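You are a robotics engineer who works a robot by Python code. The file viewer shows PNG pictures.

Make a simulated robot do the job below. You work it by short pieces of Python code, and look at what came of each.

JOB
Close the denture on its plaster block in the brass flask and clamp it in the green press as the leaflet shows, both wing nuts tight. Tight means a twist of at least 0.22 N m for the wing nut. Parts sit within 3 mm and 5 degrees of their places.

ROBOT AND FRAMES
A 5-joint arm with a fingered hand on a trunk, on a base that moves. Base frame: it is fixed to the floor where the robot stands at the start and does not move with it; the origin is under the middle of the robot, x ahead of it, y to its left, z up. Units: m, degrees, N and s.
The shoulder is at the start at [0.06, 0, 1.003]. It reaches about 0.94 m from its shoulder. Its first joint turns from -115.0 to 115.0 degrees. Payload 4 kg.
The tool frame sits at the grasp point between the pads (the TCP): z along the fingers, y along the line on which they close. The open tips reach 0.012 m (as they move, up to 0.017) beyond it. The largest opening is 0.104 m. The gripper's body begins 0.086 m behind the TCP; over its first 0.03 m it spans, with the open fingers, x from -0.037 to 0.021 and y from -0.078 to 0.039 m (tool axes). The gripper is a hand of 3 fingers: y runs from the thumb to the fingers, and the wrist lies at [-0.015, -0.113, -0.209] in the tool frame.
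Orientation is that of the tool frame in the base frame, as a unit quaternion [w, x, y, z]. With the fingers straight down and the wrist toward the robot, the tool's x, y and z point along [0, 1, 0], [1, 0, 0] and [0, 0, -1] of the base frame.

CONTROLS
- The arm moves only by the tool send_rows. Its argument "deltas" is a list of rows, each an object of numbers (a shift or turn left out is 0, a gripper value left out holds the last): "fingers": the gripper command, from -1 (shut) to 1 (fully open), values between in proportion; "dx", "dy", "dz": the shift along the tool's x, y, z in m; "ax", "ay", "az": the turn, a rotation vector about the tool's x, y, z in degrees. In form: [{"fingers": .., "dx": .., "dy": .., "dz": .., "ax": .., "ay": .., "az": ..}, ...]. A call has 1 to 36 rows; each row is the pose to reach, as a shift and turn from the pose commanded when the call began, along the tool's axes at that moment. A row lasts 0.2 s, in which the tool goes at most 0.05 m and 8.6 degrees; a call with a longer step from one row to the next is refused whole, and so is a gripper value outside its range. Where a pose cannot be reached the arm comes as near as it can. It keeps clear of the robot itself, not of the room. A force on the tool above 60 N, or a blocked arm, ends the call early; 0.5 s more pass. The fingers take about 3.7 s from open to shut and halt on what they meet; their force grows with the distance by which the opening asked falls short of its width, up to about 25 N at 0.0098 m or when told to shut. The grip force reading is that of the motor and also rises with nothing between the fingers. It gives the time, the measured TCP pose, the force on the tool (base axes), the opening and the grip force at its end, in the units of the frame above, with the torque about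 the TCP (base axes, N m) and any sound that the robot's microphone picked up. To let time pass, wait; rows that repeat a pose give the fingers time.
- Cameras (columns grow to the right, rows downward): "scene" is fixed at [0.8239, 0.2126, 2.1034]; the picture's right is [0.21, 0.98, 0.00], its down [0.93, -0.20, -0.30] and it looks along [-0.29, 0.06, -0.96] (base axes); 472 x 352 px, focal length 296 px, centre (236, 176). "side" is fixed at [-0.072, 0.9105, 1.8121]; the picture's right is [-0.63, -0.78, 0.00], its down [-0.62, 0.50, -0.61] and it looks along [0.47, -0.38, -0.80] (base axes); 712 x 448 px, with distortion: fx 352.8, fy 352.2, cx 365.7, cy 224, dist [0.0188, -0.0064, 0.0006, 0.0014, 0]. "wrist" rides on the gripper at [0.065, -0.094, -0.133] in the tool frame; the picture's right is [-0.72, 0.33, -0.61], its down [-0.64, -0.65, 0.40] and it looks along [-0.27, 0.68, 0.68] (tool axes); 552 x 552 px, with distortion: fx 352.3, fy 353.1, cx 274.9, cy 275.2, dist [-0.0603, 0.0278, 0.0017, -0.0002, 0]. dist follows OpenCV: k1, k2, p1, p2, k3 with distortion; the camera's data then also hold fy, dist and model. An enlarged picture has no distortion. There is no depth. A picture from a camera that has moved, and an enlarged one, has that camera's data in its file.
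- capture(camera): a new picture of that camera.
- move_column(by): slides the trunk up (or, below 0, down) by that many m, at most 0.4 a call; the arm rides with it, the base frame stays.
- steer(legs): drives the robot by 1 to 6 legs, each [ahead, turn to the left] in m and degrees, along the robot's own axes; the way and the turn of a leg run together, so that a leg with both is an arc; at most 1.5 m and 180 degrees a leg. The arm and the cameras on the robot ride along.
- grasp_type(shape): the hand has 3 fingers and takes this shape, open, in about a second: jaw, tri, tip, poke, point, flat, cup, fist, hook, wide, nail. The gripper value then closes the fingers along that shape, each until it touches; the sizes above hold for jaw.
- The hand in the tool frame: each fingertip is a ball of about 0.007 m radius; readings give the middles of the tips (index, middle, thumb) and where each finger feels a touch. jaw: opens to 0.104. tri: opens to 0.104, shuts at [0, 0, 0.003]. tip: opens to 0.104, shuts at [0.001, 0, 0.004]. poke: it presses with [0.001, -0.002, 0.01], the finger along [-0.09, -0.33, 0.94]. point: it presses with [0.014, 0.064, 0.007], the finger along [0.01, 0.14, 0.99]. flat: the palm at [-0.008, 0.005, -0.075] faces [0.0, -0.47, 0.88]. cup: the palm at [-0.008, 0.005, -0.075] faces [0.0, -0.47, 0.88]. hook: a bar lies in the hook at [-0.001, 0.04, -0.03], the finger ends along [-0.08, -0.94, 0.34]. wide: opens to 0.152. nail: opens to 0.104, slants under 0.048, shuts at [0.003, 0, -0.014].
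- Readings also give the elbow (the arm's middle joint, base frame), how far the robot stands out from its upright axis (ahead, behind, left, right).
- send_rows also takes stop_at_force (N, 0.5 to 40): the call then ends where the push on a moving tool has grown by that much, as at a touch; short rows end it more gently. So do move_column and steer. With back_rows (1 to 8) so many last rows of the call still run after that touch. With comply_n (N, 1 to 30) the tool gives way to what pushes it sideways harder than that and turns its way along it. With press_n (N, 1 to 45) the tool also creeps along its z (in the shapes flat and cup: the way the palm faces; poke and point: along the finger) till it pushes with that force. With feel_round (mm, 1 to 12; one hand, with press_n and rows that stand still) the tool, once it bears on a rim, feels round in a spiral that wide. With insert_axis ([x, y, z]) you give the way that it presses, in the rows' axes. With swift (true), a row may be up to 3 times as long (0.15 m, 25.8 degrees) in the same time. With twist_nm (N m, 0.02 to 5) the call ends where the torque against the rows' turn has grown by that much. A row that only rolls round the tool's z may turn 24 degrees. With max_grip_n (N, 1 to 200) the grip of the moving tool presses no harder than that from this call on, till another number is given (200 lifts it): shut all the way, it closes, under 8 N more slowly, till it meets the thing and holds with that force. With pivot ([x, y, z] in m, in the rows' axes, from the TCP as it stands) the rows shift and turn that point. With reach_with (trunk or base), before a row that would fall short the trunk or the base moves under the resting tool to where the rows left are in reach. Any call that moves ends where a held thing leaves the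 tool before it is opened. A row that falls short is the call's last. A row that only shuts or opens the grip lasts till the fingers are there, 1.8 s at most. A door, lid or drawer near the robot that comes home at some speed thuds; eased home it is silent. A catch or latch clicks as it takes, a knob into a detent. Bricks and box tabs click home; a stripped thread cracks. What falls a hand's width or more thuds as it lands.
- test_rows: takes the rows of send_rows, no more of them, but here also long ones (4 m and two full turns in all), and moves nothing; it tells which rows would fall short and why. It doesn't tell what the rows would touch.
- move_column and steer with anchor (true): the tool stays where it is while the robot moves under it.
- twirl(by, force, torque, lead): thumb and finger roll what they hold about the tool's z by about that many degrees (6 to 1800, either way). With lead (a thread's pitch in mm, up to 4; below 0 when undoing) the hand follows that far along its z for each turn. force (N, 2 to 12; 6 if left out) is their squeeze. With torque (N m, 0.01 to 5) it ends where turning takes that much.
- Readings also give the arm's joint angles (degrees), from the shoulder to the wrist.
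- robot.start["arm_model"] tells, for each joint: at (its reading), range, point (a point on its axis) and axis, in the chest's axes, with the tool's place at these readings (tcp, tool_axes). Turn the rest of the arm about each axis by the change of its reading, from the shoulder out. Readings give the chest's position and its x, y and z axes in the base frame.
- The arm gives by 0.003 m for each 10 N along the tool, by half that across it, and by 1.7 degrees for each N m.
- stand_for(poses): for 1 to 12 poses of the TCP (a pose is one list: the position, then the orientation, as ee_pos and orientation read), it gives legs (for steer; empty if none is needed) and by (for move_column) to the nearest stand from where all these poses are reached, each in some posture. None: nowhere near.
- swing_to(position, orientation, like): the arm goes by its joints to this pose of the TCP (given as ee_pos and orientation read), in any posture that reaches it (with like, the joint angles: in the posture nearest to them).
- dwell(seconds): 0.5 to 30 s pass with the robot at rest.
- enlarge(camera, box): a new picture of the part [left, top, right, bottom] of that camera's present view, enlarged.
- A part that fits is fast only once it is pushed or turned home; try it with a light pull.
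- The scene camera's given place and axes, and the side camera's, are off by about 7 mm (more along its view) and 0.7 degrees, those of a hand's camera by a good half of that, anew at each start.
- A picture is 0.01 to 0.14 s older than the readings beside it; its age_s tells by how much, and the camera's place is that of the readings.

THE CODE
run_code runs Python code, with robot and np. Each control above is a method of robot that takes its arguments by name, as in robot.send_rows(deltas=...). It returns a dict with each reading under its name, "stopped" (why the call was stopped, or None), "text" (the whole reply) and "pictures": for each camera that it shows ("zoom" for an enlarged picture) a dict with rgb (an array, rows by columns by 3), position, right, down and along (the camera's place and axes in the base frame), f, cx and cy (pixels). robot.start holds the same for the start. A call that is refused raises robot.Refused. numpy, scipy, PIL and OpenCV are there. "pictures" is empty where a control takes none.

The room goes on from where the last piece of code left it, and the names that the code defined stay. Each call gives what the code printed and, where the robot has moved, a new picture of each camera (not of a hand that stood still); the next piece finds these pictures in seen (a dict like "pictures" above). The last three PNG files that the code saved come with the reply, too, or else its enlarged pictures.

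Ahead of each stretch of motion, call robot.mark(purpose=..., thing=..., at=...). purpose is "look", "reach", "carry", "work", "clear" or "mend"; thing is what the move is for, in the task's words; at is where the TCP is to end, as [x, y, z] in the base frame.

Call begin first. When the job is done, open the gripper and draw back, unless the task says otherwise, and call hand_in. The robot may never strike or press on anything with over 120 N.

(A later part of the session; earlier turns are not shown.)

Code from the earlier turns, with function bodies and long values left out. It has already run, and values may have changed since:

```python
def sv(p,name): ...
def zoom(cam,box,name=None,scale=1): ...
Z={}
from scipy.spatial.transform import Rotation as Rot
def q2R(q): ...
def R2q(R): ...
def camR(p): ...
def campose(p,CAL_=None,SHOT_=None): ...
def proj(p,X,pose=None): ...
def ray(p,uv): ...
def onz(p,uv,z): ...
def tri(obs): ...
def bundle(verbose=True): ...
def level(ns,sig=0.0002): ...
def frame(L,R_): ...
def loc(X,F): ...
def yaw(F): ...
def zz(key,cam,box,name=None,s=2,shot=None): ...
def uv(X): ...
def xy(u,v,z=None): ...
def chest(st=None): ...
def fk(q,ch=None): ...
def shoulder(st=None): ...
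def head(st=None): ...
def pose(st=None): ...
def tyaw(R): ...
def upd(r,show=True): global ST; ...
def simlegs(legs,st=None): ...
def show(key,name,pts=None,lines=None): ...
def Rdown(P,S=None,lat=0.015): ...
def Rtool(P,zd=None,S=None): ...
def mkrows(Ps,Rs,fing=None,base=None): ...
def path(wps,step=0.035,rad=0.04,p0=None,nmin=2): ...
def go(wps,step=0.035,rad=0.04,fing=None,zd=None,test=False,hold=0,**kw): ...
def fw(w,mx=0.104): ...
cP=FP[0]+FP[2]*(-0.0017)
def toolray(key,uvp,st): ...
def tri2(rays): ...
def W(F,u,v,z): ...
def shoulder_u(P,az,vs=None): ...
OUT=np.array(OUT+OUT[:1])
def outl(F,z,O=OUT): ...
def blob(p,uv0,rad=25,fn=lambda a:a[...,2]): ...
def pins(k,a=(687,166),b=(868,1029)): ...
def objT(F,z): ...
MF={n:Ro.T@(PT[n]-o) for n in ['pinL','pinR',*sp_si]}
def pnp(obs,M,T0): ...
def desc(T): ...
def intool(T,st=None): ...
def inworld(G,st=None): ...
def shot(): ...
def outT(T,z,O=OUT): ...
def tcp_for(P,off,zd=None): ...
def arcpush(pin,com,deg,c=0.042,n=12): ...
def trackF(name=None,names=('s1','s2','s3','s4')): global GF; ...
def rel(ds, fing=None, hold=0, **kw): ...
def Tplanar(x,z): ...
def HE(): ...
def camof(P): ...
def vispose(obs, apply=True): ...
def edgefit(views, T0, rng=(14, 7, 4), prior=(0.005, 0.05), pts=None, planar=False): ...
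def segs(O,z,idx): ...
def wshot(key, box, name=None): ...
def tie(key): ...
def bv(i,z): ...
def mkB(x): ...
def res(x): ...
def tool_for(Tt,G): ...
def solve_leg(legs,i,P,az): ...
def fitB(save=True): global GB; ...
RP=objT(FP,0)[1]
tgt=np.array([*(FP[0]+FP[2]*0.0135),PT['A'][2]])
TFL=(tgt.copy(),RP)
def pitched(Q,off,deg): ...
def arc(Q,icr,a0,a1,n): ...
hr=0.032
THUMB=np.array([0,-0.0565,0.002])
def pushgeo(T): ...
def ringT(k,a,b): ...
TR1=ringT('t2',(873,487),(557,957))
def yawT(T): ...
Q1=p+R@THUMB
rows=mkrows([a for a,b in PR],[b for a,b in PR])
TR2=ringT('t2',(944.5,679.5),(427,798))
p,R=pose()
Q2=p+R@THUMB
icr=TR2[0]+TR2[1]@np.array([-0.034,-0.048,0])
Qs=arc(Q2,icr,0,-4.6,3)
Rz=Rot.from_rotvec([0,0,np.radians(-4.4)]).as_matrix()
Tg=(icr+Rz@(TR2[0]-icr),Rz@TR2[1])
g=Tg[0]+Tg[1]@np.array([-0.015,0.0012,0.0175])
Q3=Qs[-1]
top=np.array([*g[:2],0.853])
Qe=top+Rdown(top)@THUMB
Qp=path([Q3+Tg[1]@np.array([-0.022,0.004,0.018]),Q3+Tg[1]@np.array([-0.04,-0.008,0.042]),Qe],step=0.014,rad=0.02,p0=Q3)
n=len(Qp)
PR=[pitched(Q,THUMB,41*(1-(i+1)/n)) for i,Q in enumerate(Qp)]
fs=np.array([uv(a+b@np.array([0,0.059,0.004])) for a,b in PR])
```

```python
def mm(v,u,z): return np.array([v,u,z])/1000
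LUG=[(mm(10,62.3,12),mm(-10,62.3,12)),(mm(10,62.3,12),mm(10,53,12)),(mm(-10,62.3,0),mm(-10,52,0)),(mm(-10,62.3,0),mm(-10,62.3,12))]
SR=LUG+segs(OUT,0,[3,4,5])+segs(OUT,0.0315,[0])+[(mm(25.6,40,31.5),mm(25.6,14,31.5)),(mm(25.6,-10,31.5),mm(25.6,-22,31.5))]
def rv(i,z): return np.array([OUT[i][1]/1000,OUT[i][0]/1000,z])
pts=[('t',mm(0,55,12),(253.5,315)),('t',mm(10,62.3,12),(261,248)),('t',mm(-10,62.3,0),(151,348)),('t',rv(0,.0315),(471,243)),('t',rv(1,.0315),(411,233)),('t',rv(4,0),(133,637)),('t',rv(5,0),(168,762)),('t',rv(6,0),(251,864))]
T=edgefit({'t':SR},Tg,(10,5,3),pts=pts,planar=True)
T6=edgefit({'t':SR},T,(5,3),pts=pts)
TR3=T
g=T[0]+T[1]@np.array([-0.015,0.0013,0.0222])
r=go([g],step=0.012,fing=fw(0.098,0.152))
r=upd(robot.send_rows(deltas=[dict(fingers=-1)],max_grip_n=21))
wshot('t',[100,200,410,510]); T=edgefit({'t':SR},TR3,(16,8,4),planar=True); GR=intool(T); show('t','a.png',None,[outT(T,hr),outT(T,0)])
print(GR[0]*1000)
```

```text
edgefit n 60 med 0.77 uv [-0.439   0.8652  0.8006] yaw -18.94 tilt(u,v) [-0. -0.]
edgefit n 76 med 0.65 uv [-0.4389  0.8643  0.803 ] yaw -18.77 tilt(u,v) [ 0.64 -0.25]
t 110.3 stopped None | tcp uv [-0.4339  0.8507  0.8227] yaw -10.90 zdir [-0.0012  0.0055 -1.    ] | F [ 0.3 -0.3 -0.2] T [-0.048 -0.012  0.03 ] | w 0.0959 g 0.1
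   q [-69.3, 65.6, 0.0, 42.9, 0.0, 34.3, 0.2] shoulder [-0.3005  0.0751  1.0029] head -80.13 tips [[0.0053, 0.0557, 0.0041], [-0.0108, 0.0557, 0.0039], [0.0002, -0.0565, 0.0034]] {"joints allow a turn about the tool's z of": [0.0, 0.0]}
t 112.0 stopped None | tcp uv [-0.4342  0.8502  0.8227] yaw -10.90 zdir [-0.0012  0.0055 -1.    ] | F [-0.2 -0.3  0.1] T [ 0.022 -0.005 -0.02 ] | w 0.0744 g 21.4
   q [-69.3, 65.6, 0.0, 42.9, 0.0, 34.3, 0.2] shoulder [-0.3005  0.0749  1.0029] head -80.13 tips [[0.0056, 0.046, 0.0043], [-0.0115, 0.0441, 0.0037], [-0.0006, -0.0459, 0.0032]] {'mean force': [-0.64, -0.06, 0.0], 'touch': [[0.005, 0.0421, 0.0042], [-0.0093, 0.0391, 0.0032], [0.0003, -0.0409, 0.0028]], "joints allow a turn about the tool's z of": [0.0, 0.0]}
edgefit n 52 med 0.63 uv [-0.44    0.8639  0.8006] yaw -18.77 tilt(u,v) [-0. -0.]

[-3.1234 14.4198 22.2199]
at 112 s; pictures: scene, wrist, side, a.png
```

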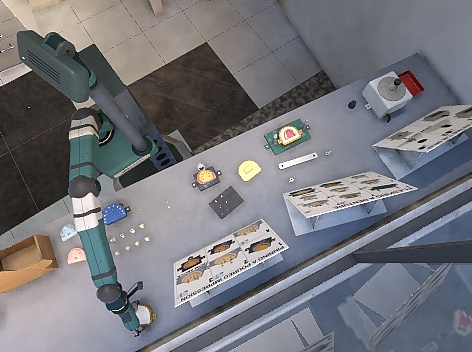

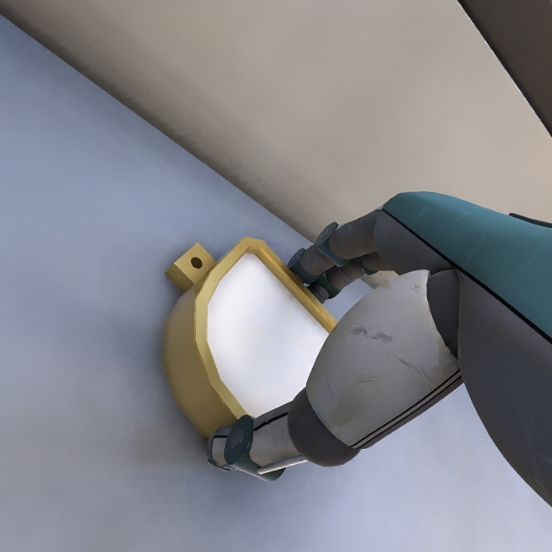

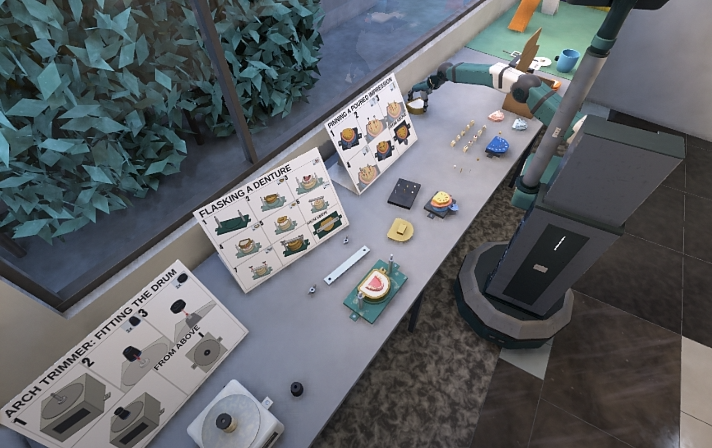

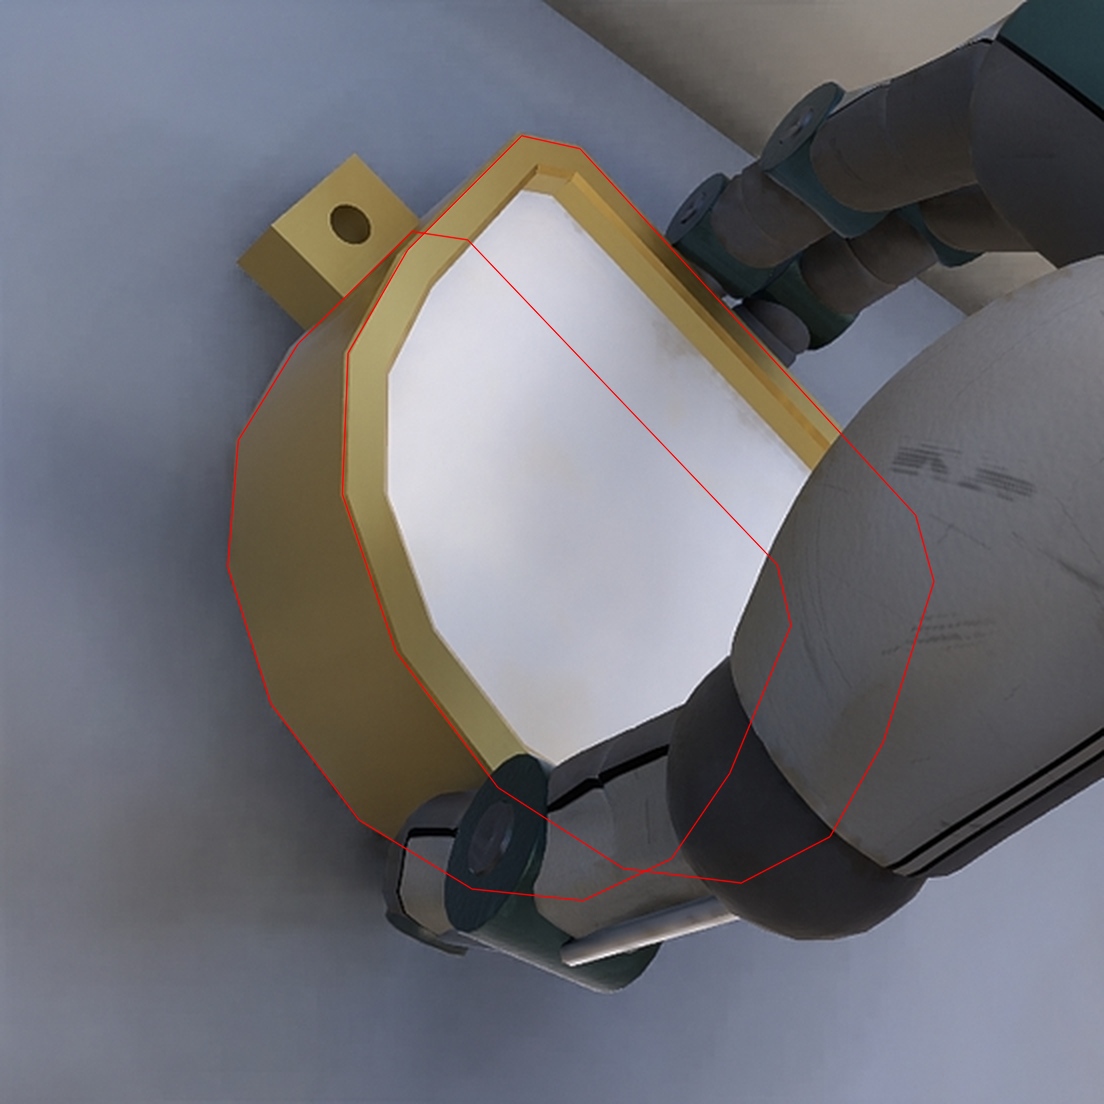

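```python
def back(k,q,z,T): return T[1].T@(onz(Z[k],np.array(q)+.5,T[0][2]+z)-T[0])
nv=[back('t',q,0.0313,T) for q in [(515,198),(429,292),(388,376),(387,494),(435,629),(525,748)]]; fv=[back('t',q,0.026,T) for q in [(524,191),(554,197),(805,466)]]
print(np.array(nv+fv)*1000)
SR2=SR+list(zip(nv[:-1],nv[1:]))+list(zip(fv[:-1],fv[1:]))
T=edgefit({'t':SR2},T,(5,3)); GR=intool(T); print(GR[0]*1000)
def trackR(name=None,rng=(10,5,3)):
    global GR
    wshot('t',[100,200,410,510]); T=edgefit({'t':SR2},inworld(GR),rng); GR=intool(T); print('in tool',GR[0]*1000,'theta %.2f'%(tyaw(pose()[1])-yawT(T)))
    if name: show('t',name,None,[outT(T,hr),outT(T,0)])
    return T
robot.mark(purpose='carry',thing='upper ring of the brass flask',at=[*cP,0.861])
r=upd(robot.send_rows(deltas=[dict(dz=-d) for d in [0.001,0.003,0.006,0.009,0.012,0.014]]))
T=trackR('a.png')
```

```text
[[  8.8813  41.99    31.3   ]
 [-14.1981  41.8096  31.3   ]
 [-27.7577  38.5352  31.3   ]
 [-39.3095  29.5815  31.3   ]
 [-47.2378  15.7142  31.3   ]
 [-50.0503  -0.8873  31.3   ]
 [ 16.687   41.2155  26.    ]
 [ 20.5766  37.2763  26.    ]
 [ 20.756  -21.4674  26.    ]]
edgefit n 120 med 0.54 uv [-0.44    0.8638  0.8008] yaw -18.74 tilt(u,v) [0.2  0.03]
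[-3.112  14.3711 22.0206]
t 113.7 stopped None | tcp uv [-0.4326  0.851   0.8371] yaw -10.90 zdir [ 0.0034 -0.0021 -1.    ] | F [-0.2 -0.  -5.7] T [0.012 0.034 0.   ] | w 0.0744 g 21.4
   q [-69.3, 64.6, 0.0, 42.4, 0.0, 35.9, 0.1] shoulder [-0.3019  0.0758  1.0031] head -80.13 tips [[0.0056, 0.046, 0.0043], [-0.0115, 0.0441, 0.0037], [-0.0006, -0.0459, 0.0032]] {'touch': [[0.0064, 0.0416, 0.0043], [-0.009, 0.0387, 0.0042], [0.0001, -0.0413, 0.0036]], "joints allow a turn about the tool's z of": [0.0, 0.0]}
edgefit n 121 med 0.43 uv [-0.4384  0.8644  0.8148] yaw -19.01 tilt(u,v) [-0.12  0.56]
in tool [-3.2322 14.3615 22.2554] theta 8.11
at 114 s; pictures: scene, wrist, side, a.png
```

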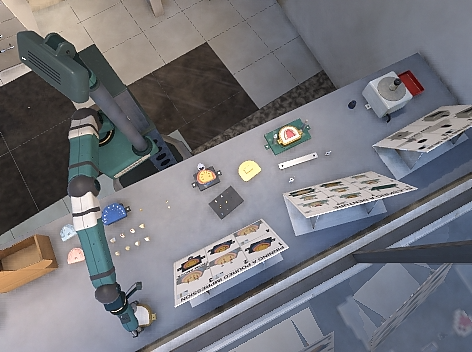

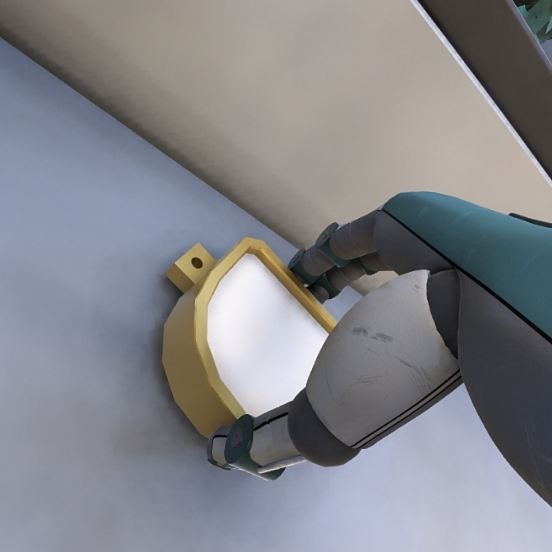

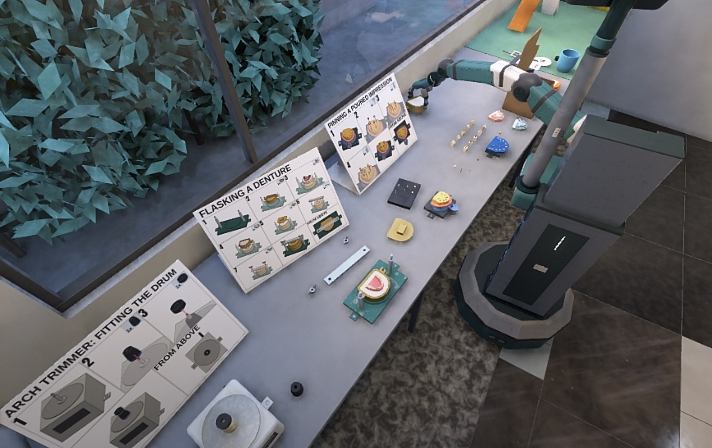

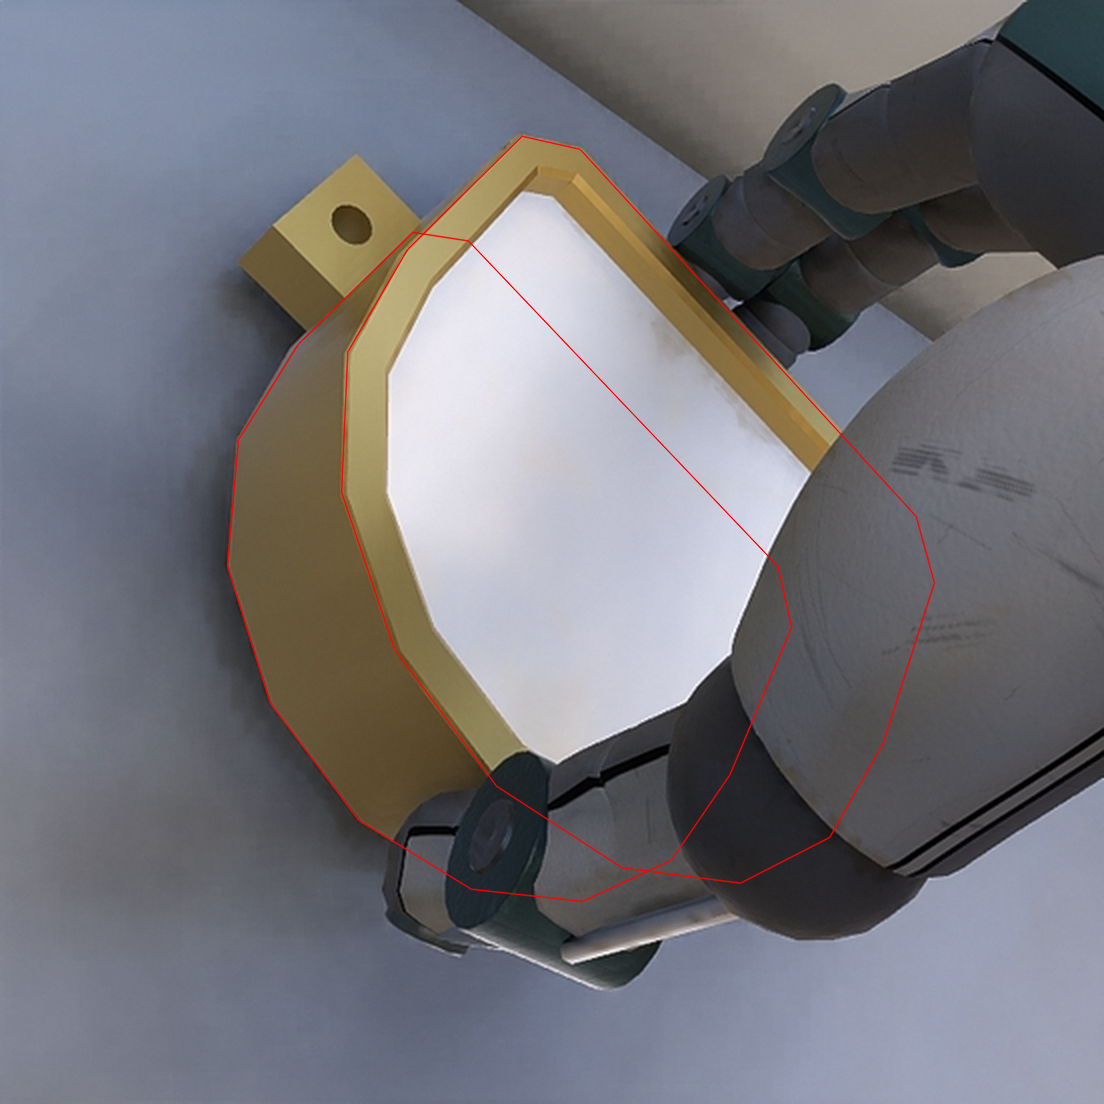

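```python
r=go([xy(-0.428,0.82,0.885),xy(-0.385,0.655,0.887),xy(-0.225,0.648,0.887)],step=0.022,rad=0.07)
T=trackR()
TRt=(tgt+[0,0,0.026],RP); Pt,Rt=tool_for(TRt,GR)
legs=solve_leg([[-0.69,0]],0,Pt,tyaw(Rt)); print(legs,simlegs(legs),tyaw(Rt))
if r['stopped'] is None and GR[0][2]<0.024:
    r=upd(robot.steer(legs=legs))
    T=trackR('a.png'); Pt,Rt=tool_for(TRt,GR); print(uv(Pt),tyaw(Rt),uv(Rt[:,2]),tyaw(Rdown(Pt)))
```

```text
t 117.9 stopped None | tcp uv [-0.2282  0.6469  0.8847] yaw 6.31 zdir [-0.0041 -0.0017 -1.    ] | F [-0.2 -0.  -6.2] T [ 0.012 -0.007 -0.01 ] | w 0.0744 g 21.0
   q [-86.1, 23.7, 0.0, 107.1, 0.0, 12.3, -0.4] shoulder [-0.3017  0.0755  1.0031] head -80.13 tips [[0.0056, 0.046, 0.0043], [-0.0115, 0.0441, 0.0037], [-0.0006, -0.0459, 0.0032]] {'touch': [[0.0053, 0.0416, 0.0039], [-0.0101, 0.039, 0.0044], [0.0001, -0.0413, 0.0028]], "joints allow a turn about the tool's z of": [0.0, 0.0]}
edgefit n 121 med 0.49 uv [-0.2301  0.6616  0.8623] yaw -1.56 tilt(u,v) [0.5  0.29]
in tool [-3.3972 14.5159 22.4247] theta 7.87
[[-0.7011257263306508, 0]] (array([ 0.4482, -0.055 ]), array([ 0.389 , -0.0447]), np.float64(-80.12672681458159)) 7.794554433732197
t 121.7 stopped None | tcp uv [0.466  0.5261 0.8857] yaw 6.63 zdir [-0.0043  0.0011 -1.    ] | F [-0.2  0.4 -6.6] T [ 0.034  0.029 -0.02 ] | w 0.0744 g 20.9
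   q [-86.1, 23.6, 0.0, 107.3, 0.0, 11.9, -0.5] shoulder [ 0.3897 -0.0461  1.0033] head -79.85 tips [[0.0056, 0.046, 0.0043], [-0.0115, 0.0441, 0.0037], [-0.0006, -0.0459, 0.0032]] {'touch': [[0.0065, 0.0426, 0.0034], [-0.0105, 0.0397, 0.0038], [0.0005, -0.0411, 0.0034]]}
edgefit n 122 med 0.52 uv [0.4641 0.5409 0.8633] yaw -1.25 tilt(u,v) [0.51 0.14]
in tool [-3.4169 14.4763 22.3846] theta 7.89

[0.4705 0.4396 0.8614] 7.807898621822838 [ 0.0047  0.0036 -1.    ] 7.700702815278012
at 122 s; pictures: scene, wrist, side, a.png
```

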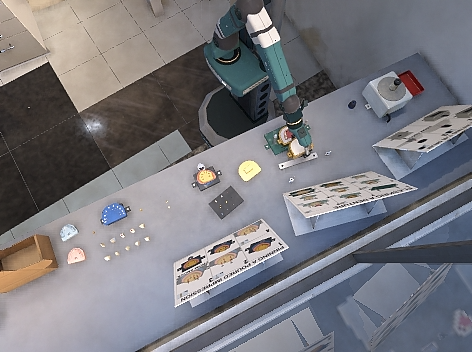

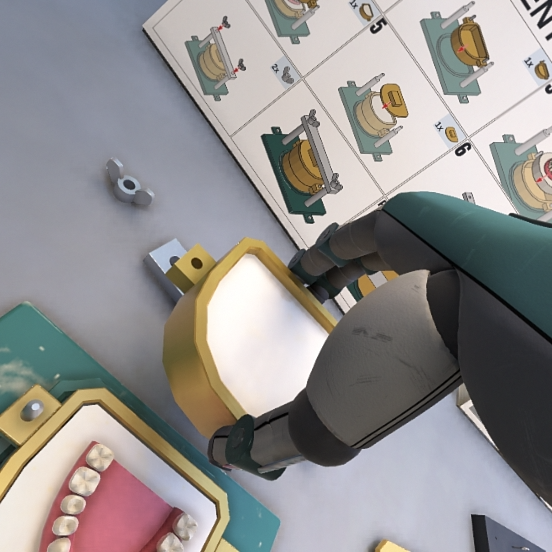

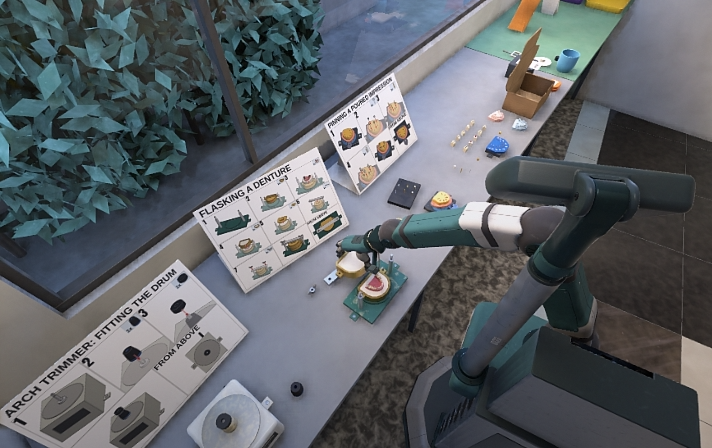

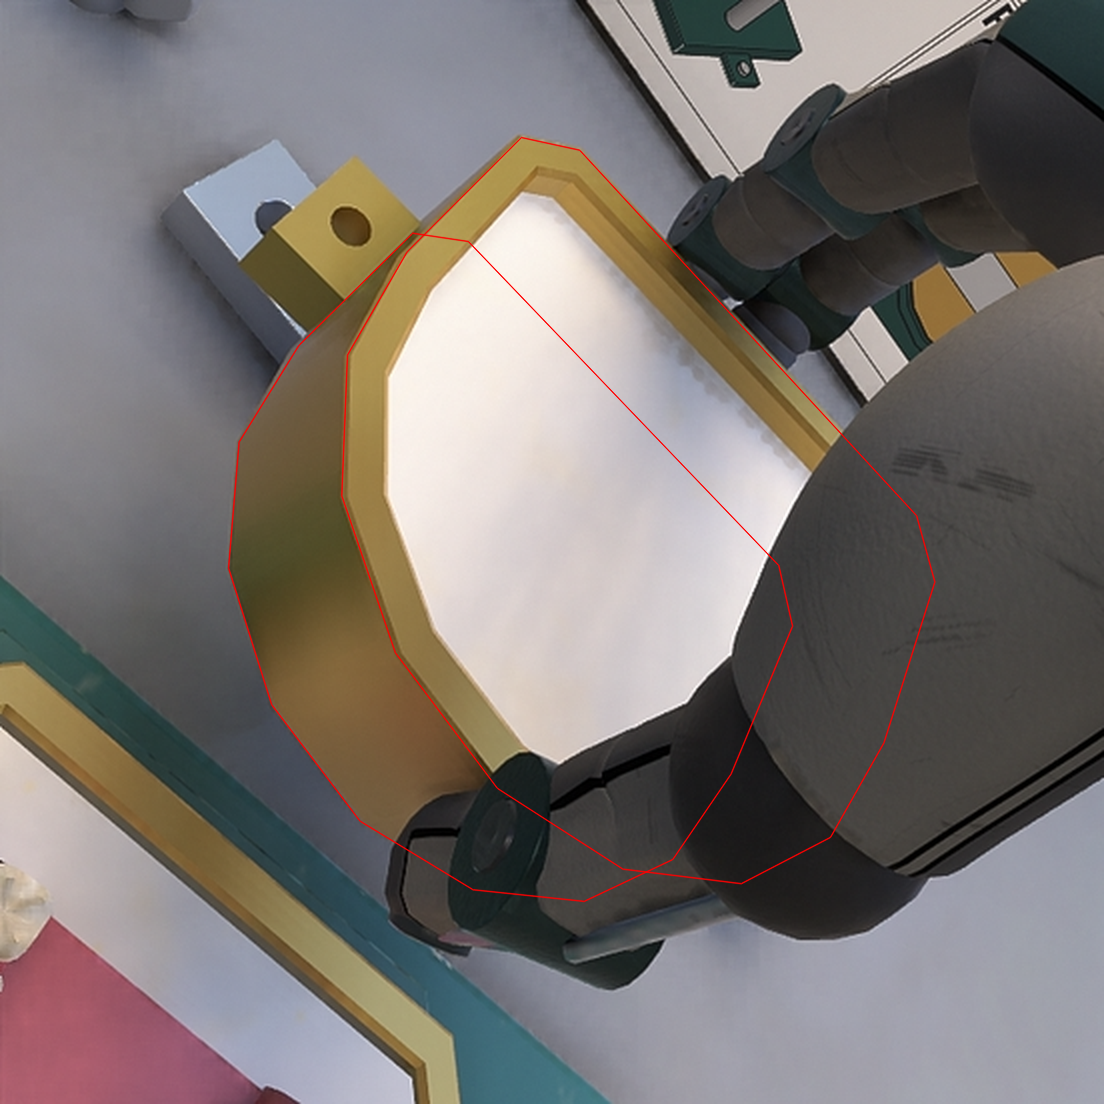

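```python
r=go([xy(0.4705,0.49,0.889),[*Pt[:2],0.889],[*Pt[:2],0.8835]],step=0.014,rad=0.01)
def fitR(save=True):
    T=trackR(); zz('t2','scene',[262,108,322,153],None,3); zz('t3','side',[335,250,430,310],None,2)
    if save:
        for k,n in [('t','a.png'),('t2','b.png'),('t3','c.png')]: show(k,n,{'hL':T[0]+T[1]@mm(0,55,12),'hR':T[0]+T[1]@mm(0,-55,12),'pL':tgt+RP@MF['pinL'],'pR':tgt+RP@MF['pinR']},[outT(T,hr),outT(TFL,0.026)])
    return T
T=fitR()
```

```text
t 123.9 stopped None | tcp uv [0.4711 0.4395 0.8839] yaw 7.78 zdir [ 0.  0. -1.] | F [-0.4  0.3 -6.3] T [ 0.039  0.01  -0.01 ] | w 0.0744 g 21.2
   q [-87.7, 12.3, 0.0, 124.7, 0.0, 5.9, 0.1] shoulder [ 0.389  -0.0448  1.0028] head -79.86 tips [[0.0056, 0.046, 0.0043], [-0.0115, 0.0441, 0.0037], [-0.0006, -0.0459, 0.0032]] {'touch': [[0.0062, 0.0419, 0.0039], [-0.0102, 0.0388, 0.0042], [0.0002, -0.0404, 0.0038]], "joints allow a turn about the tool's z of": [0.0, 0.0]}
edgefit n 121 med 0.60 uv [0.4696 0.4544 0.8615] yaw -0.11 tilt(u,v) [0.31 0.18]
in tool [-3.4414 14.4933 22.4025] theta 7.89
hL [350. 226.]; hR [839. 727.]; pL [303. 274.]; pR [769. 744.]; 
hL [948. 477.]; hR [449. 711.]; pL [928. 515.]; pR [435. 748.]; 
hL [396. 603.]; hR [719. 218.]; pL [398. 639.]; pR [717. 258.];
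at 124 s; pictures: scene, wrist, side, a.png, b.png, c.png
```

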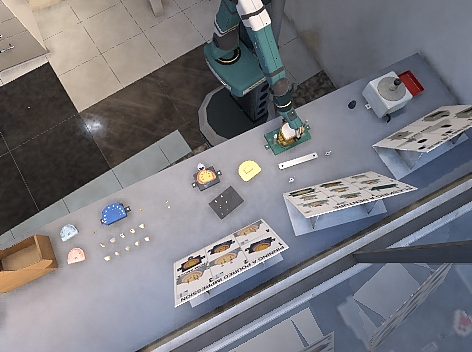

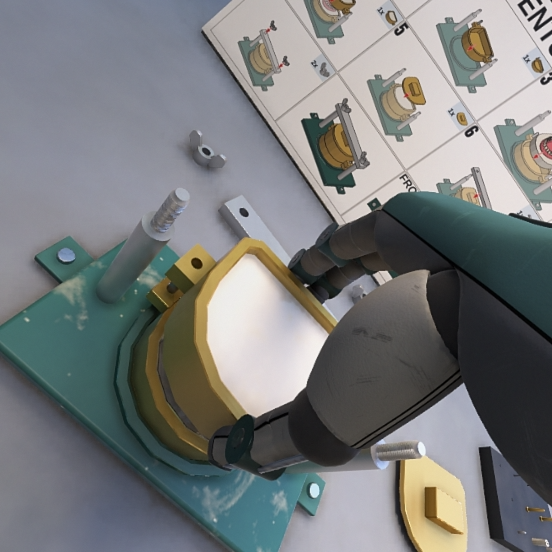

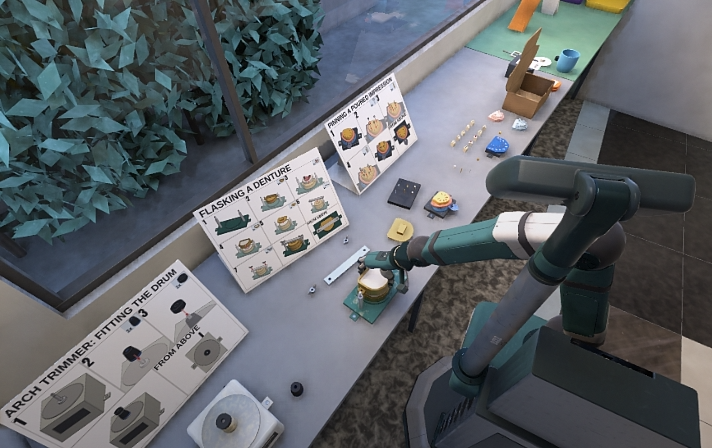

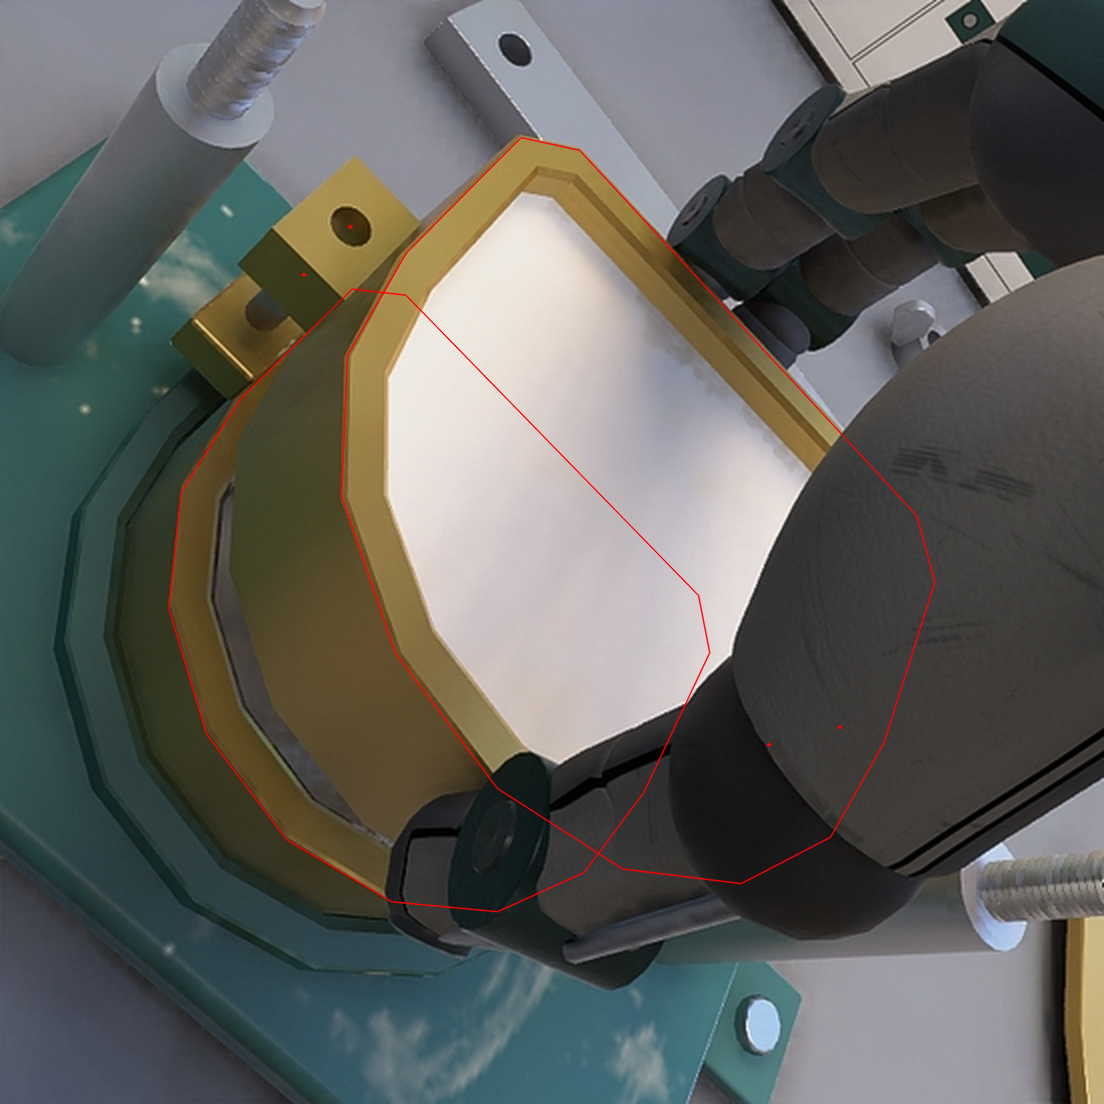

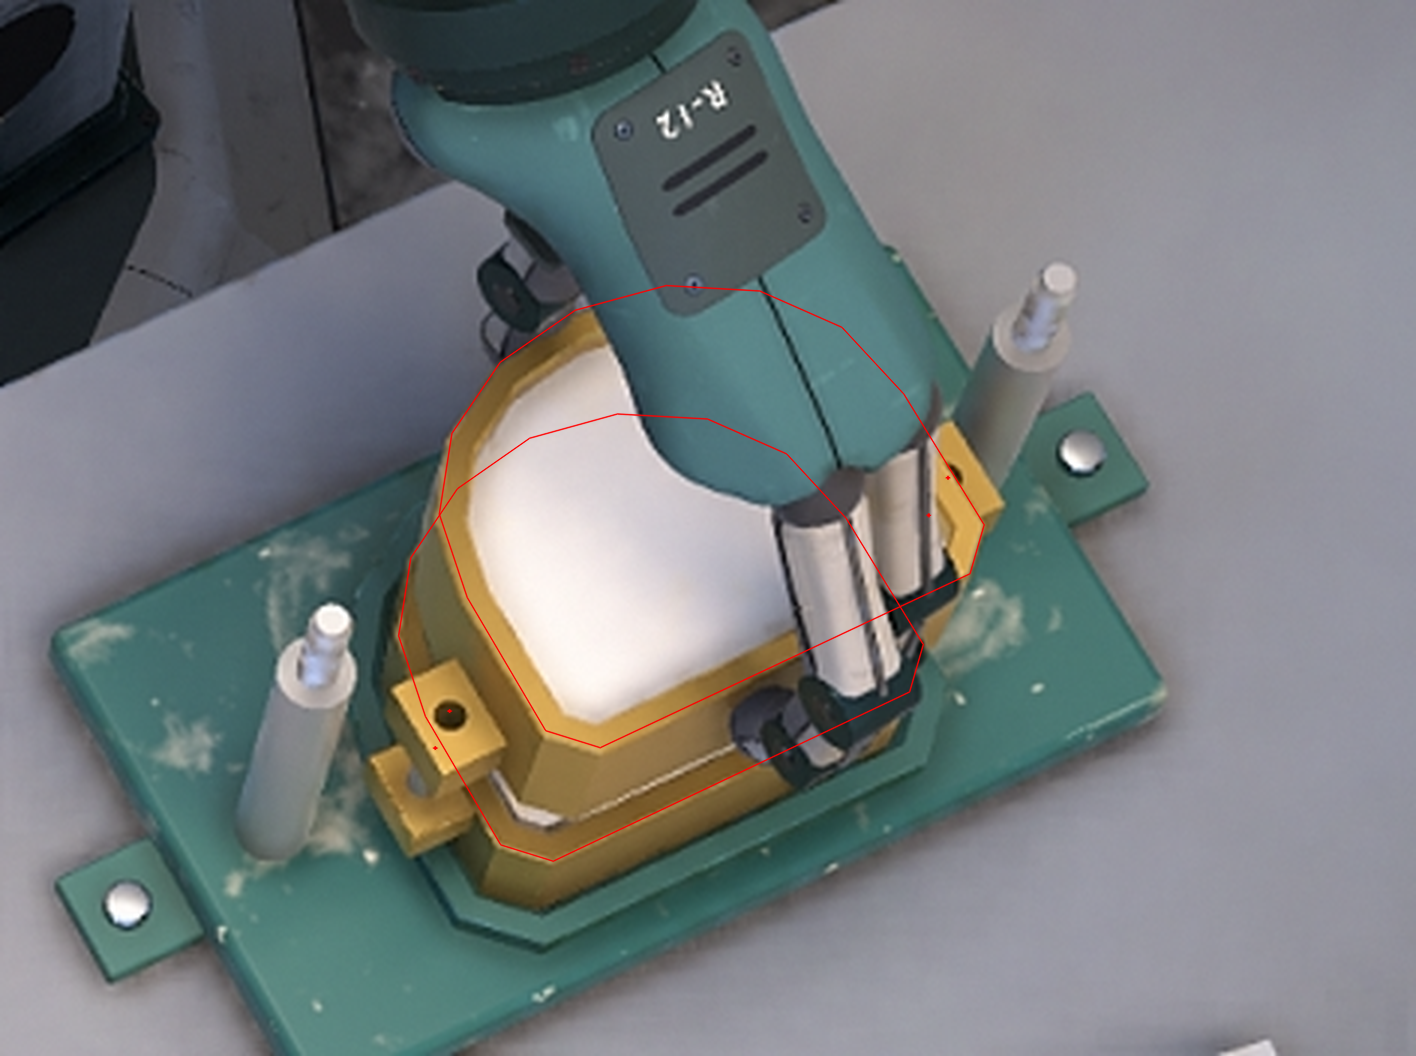

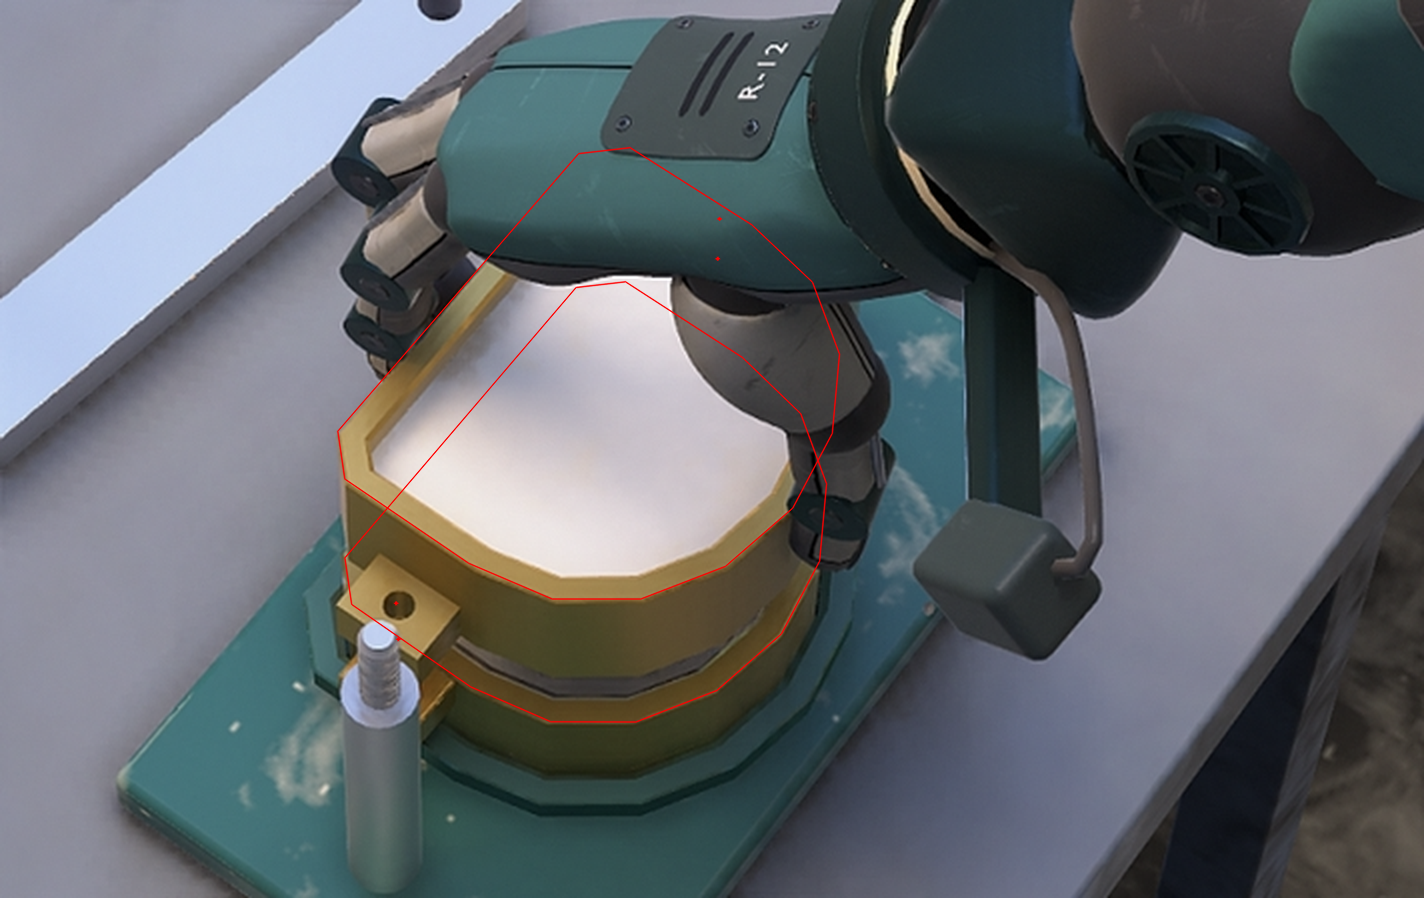

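```python
pts=[('t2',mm(0,-55,12),(450.5,716.5)),('t3',mm(0,55,12),(399.5,605.5)),('t',mm(0,55,12),(351,226.5))]
T=edgefit({'t':SR2,'t2':segs(OUT,0,[11,12])+[(mm(10,-62.3,12),mm(-10,-62.3,12)),(mm(-10,-62.3,12),mm(-10,-49,12))],'t3':segs(OUT,0.0315,[12])+segs(OUT,0,[3,4,5])+list(zip(nv[:-1],nv[1:]))},T,(6,3),pts=pts)
pL=onz(Z['t2'],(930.5,516.5),tgt[2]+0.0439); pR=onz(Z['t2'],(435.5,746),tgt[2]+0.0439)
eL=uv(T[0]+T[1]@mm(0,55,0)-pL)*1000; eR=uv(T[0]+T[1]@mm(0,-55,0)-pR)*1000; print(eL,eR)
d=-((T[0]-(pL+pR)/2))
r=rel([[d[0]*f,d[1]*f,-z] for f,z in [(1,.002),(1,.004),(1,.006),(1,.008),(1,.011),(1,.015),(1,.019),(1,.022),(1,.024),(1,.0255)]],hold=1,stop_at_force=8)
T=fitR()
```

```text
edgefit n 202 med 0.85 uv [0.4698 0.4547 0.861 ] yaw 0.21 tilt(u,v) [-0.05 -0.  ]
[ 0.4616 -0.373   4.1097] [0.4839 0.9059 4.0078]
t 126.8 stopped stopped in row 11: the force on the tool changed by as much as was asked; the commanded pose now lies on the row's line, as far along as the tool got | tcp uv [0.4688 0.4391 0.8616] yaw 7.78 zdir [ 0.  0. -1.] | F [ 0.2  1.1 -4. ] T [-0.012  0.007  0.01 ] | w 0.0747 g 20.5
   q [-87.6, 15.0, 0.0, 125.6, 0.0, 2.4, 0.0] shoulder [ 0.389  -0.0449  1.0028] head -79.86 tips [[0.0047, 0.0459, 0.0044], [-0.0115, 0.0441, 0.0037], [-0.0006, -0.0459, 0.0032]] {'touch': [[0.0062, 0.042, 0.0045], [-0.0094, 0.0402, 0.0043], [-0.0002, -0.0414, 0.0029]], "joints allow a turn about the tool's z of": [0.0, 0.0], 'stopped in row 11': "the force on the tool changed by as much as was asked; the commanded pose now lies on the row's line, as far along as the tool got"}
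edgefit n 121 med 0.58 uv [0.4674 0.4531 0.8402] yaw -0.64 tilt(u,v) [0.48 0.56]
in tool [-3.2987 13.7436 21.4495] theta 8.41
hL [351. 224.]; hR [842. 731.]; pL [363. 197.]; pR [859. 711.]; 
hL [914. 527.]; hR [420. 753.]; pL [928. 515.]; pR [435. 748.]; 
hL [406. 646.]; hR [728. 268.]; pL [398. 639.]; pR [717. 258.];
at 127 s; pictures: scene, wrist, side, a.png, b.png, c.png
```

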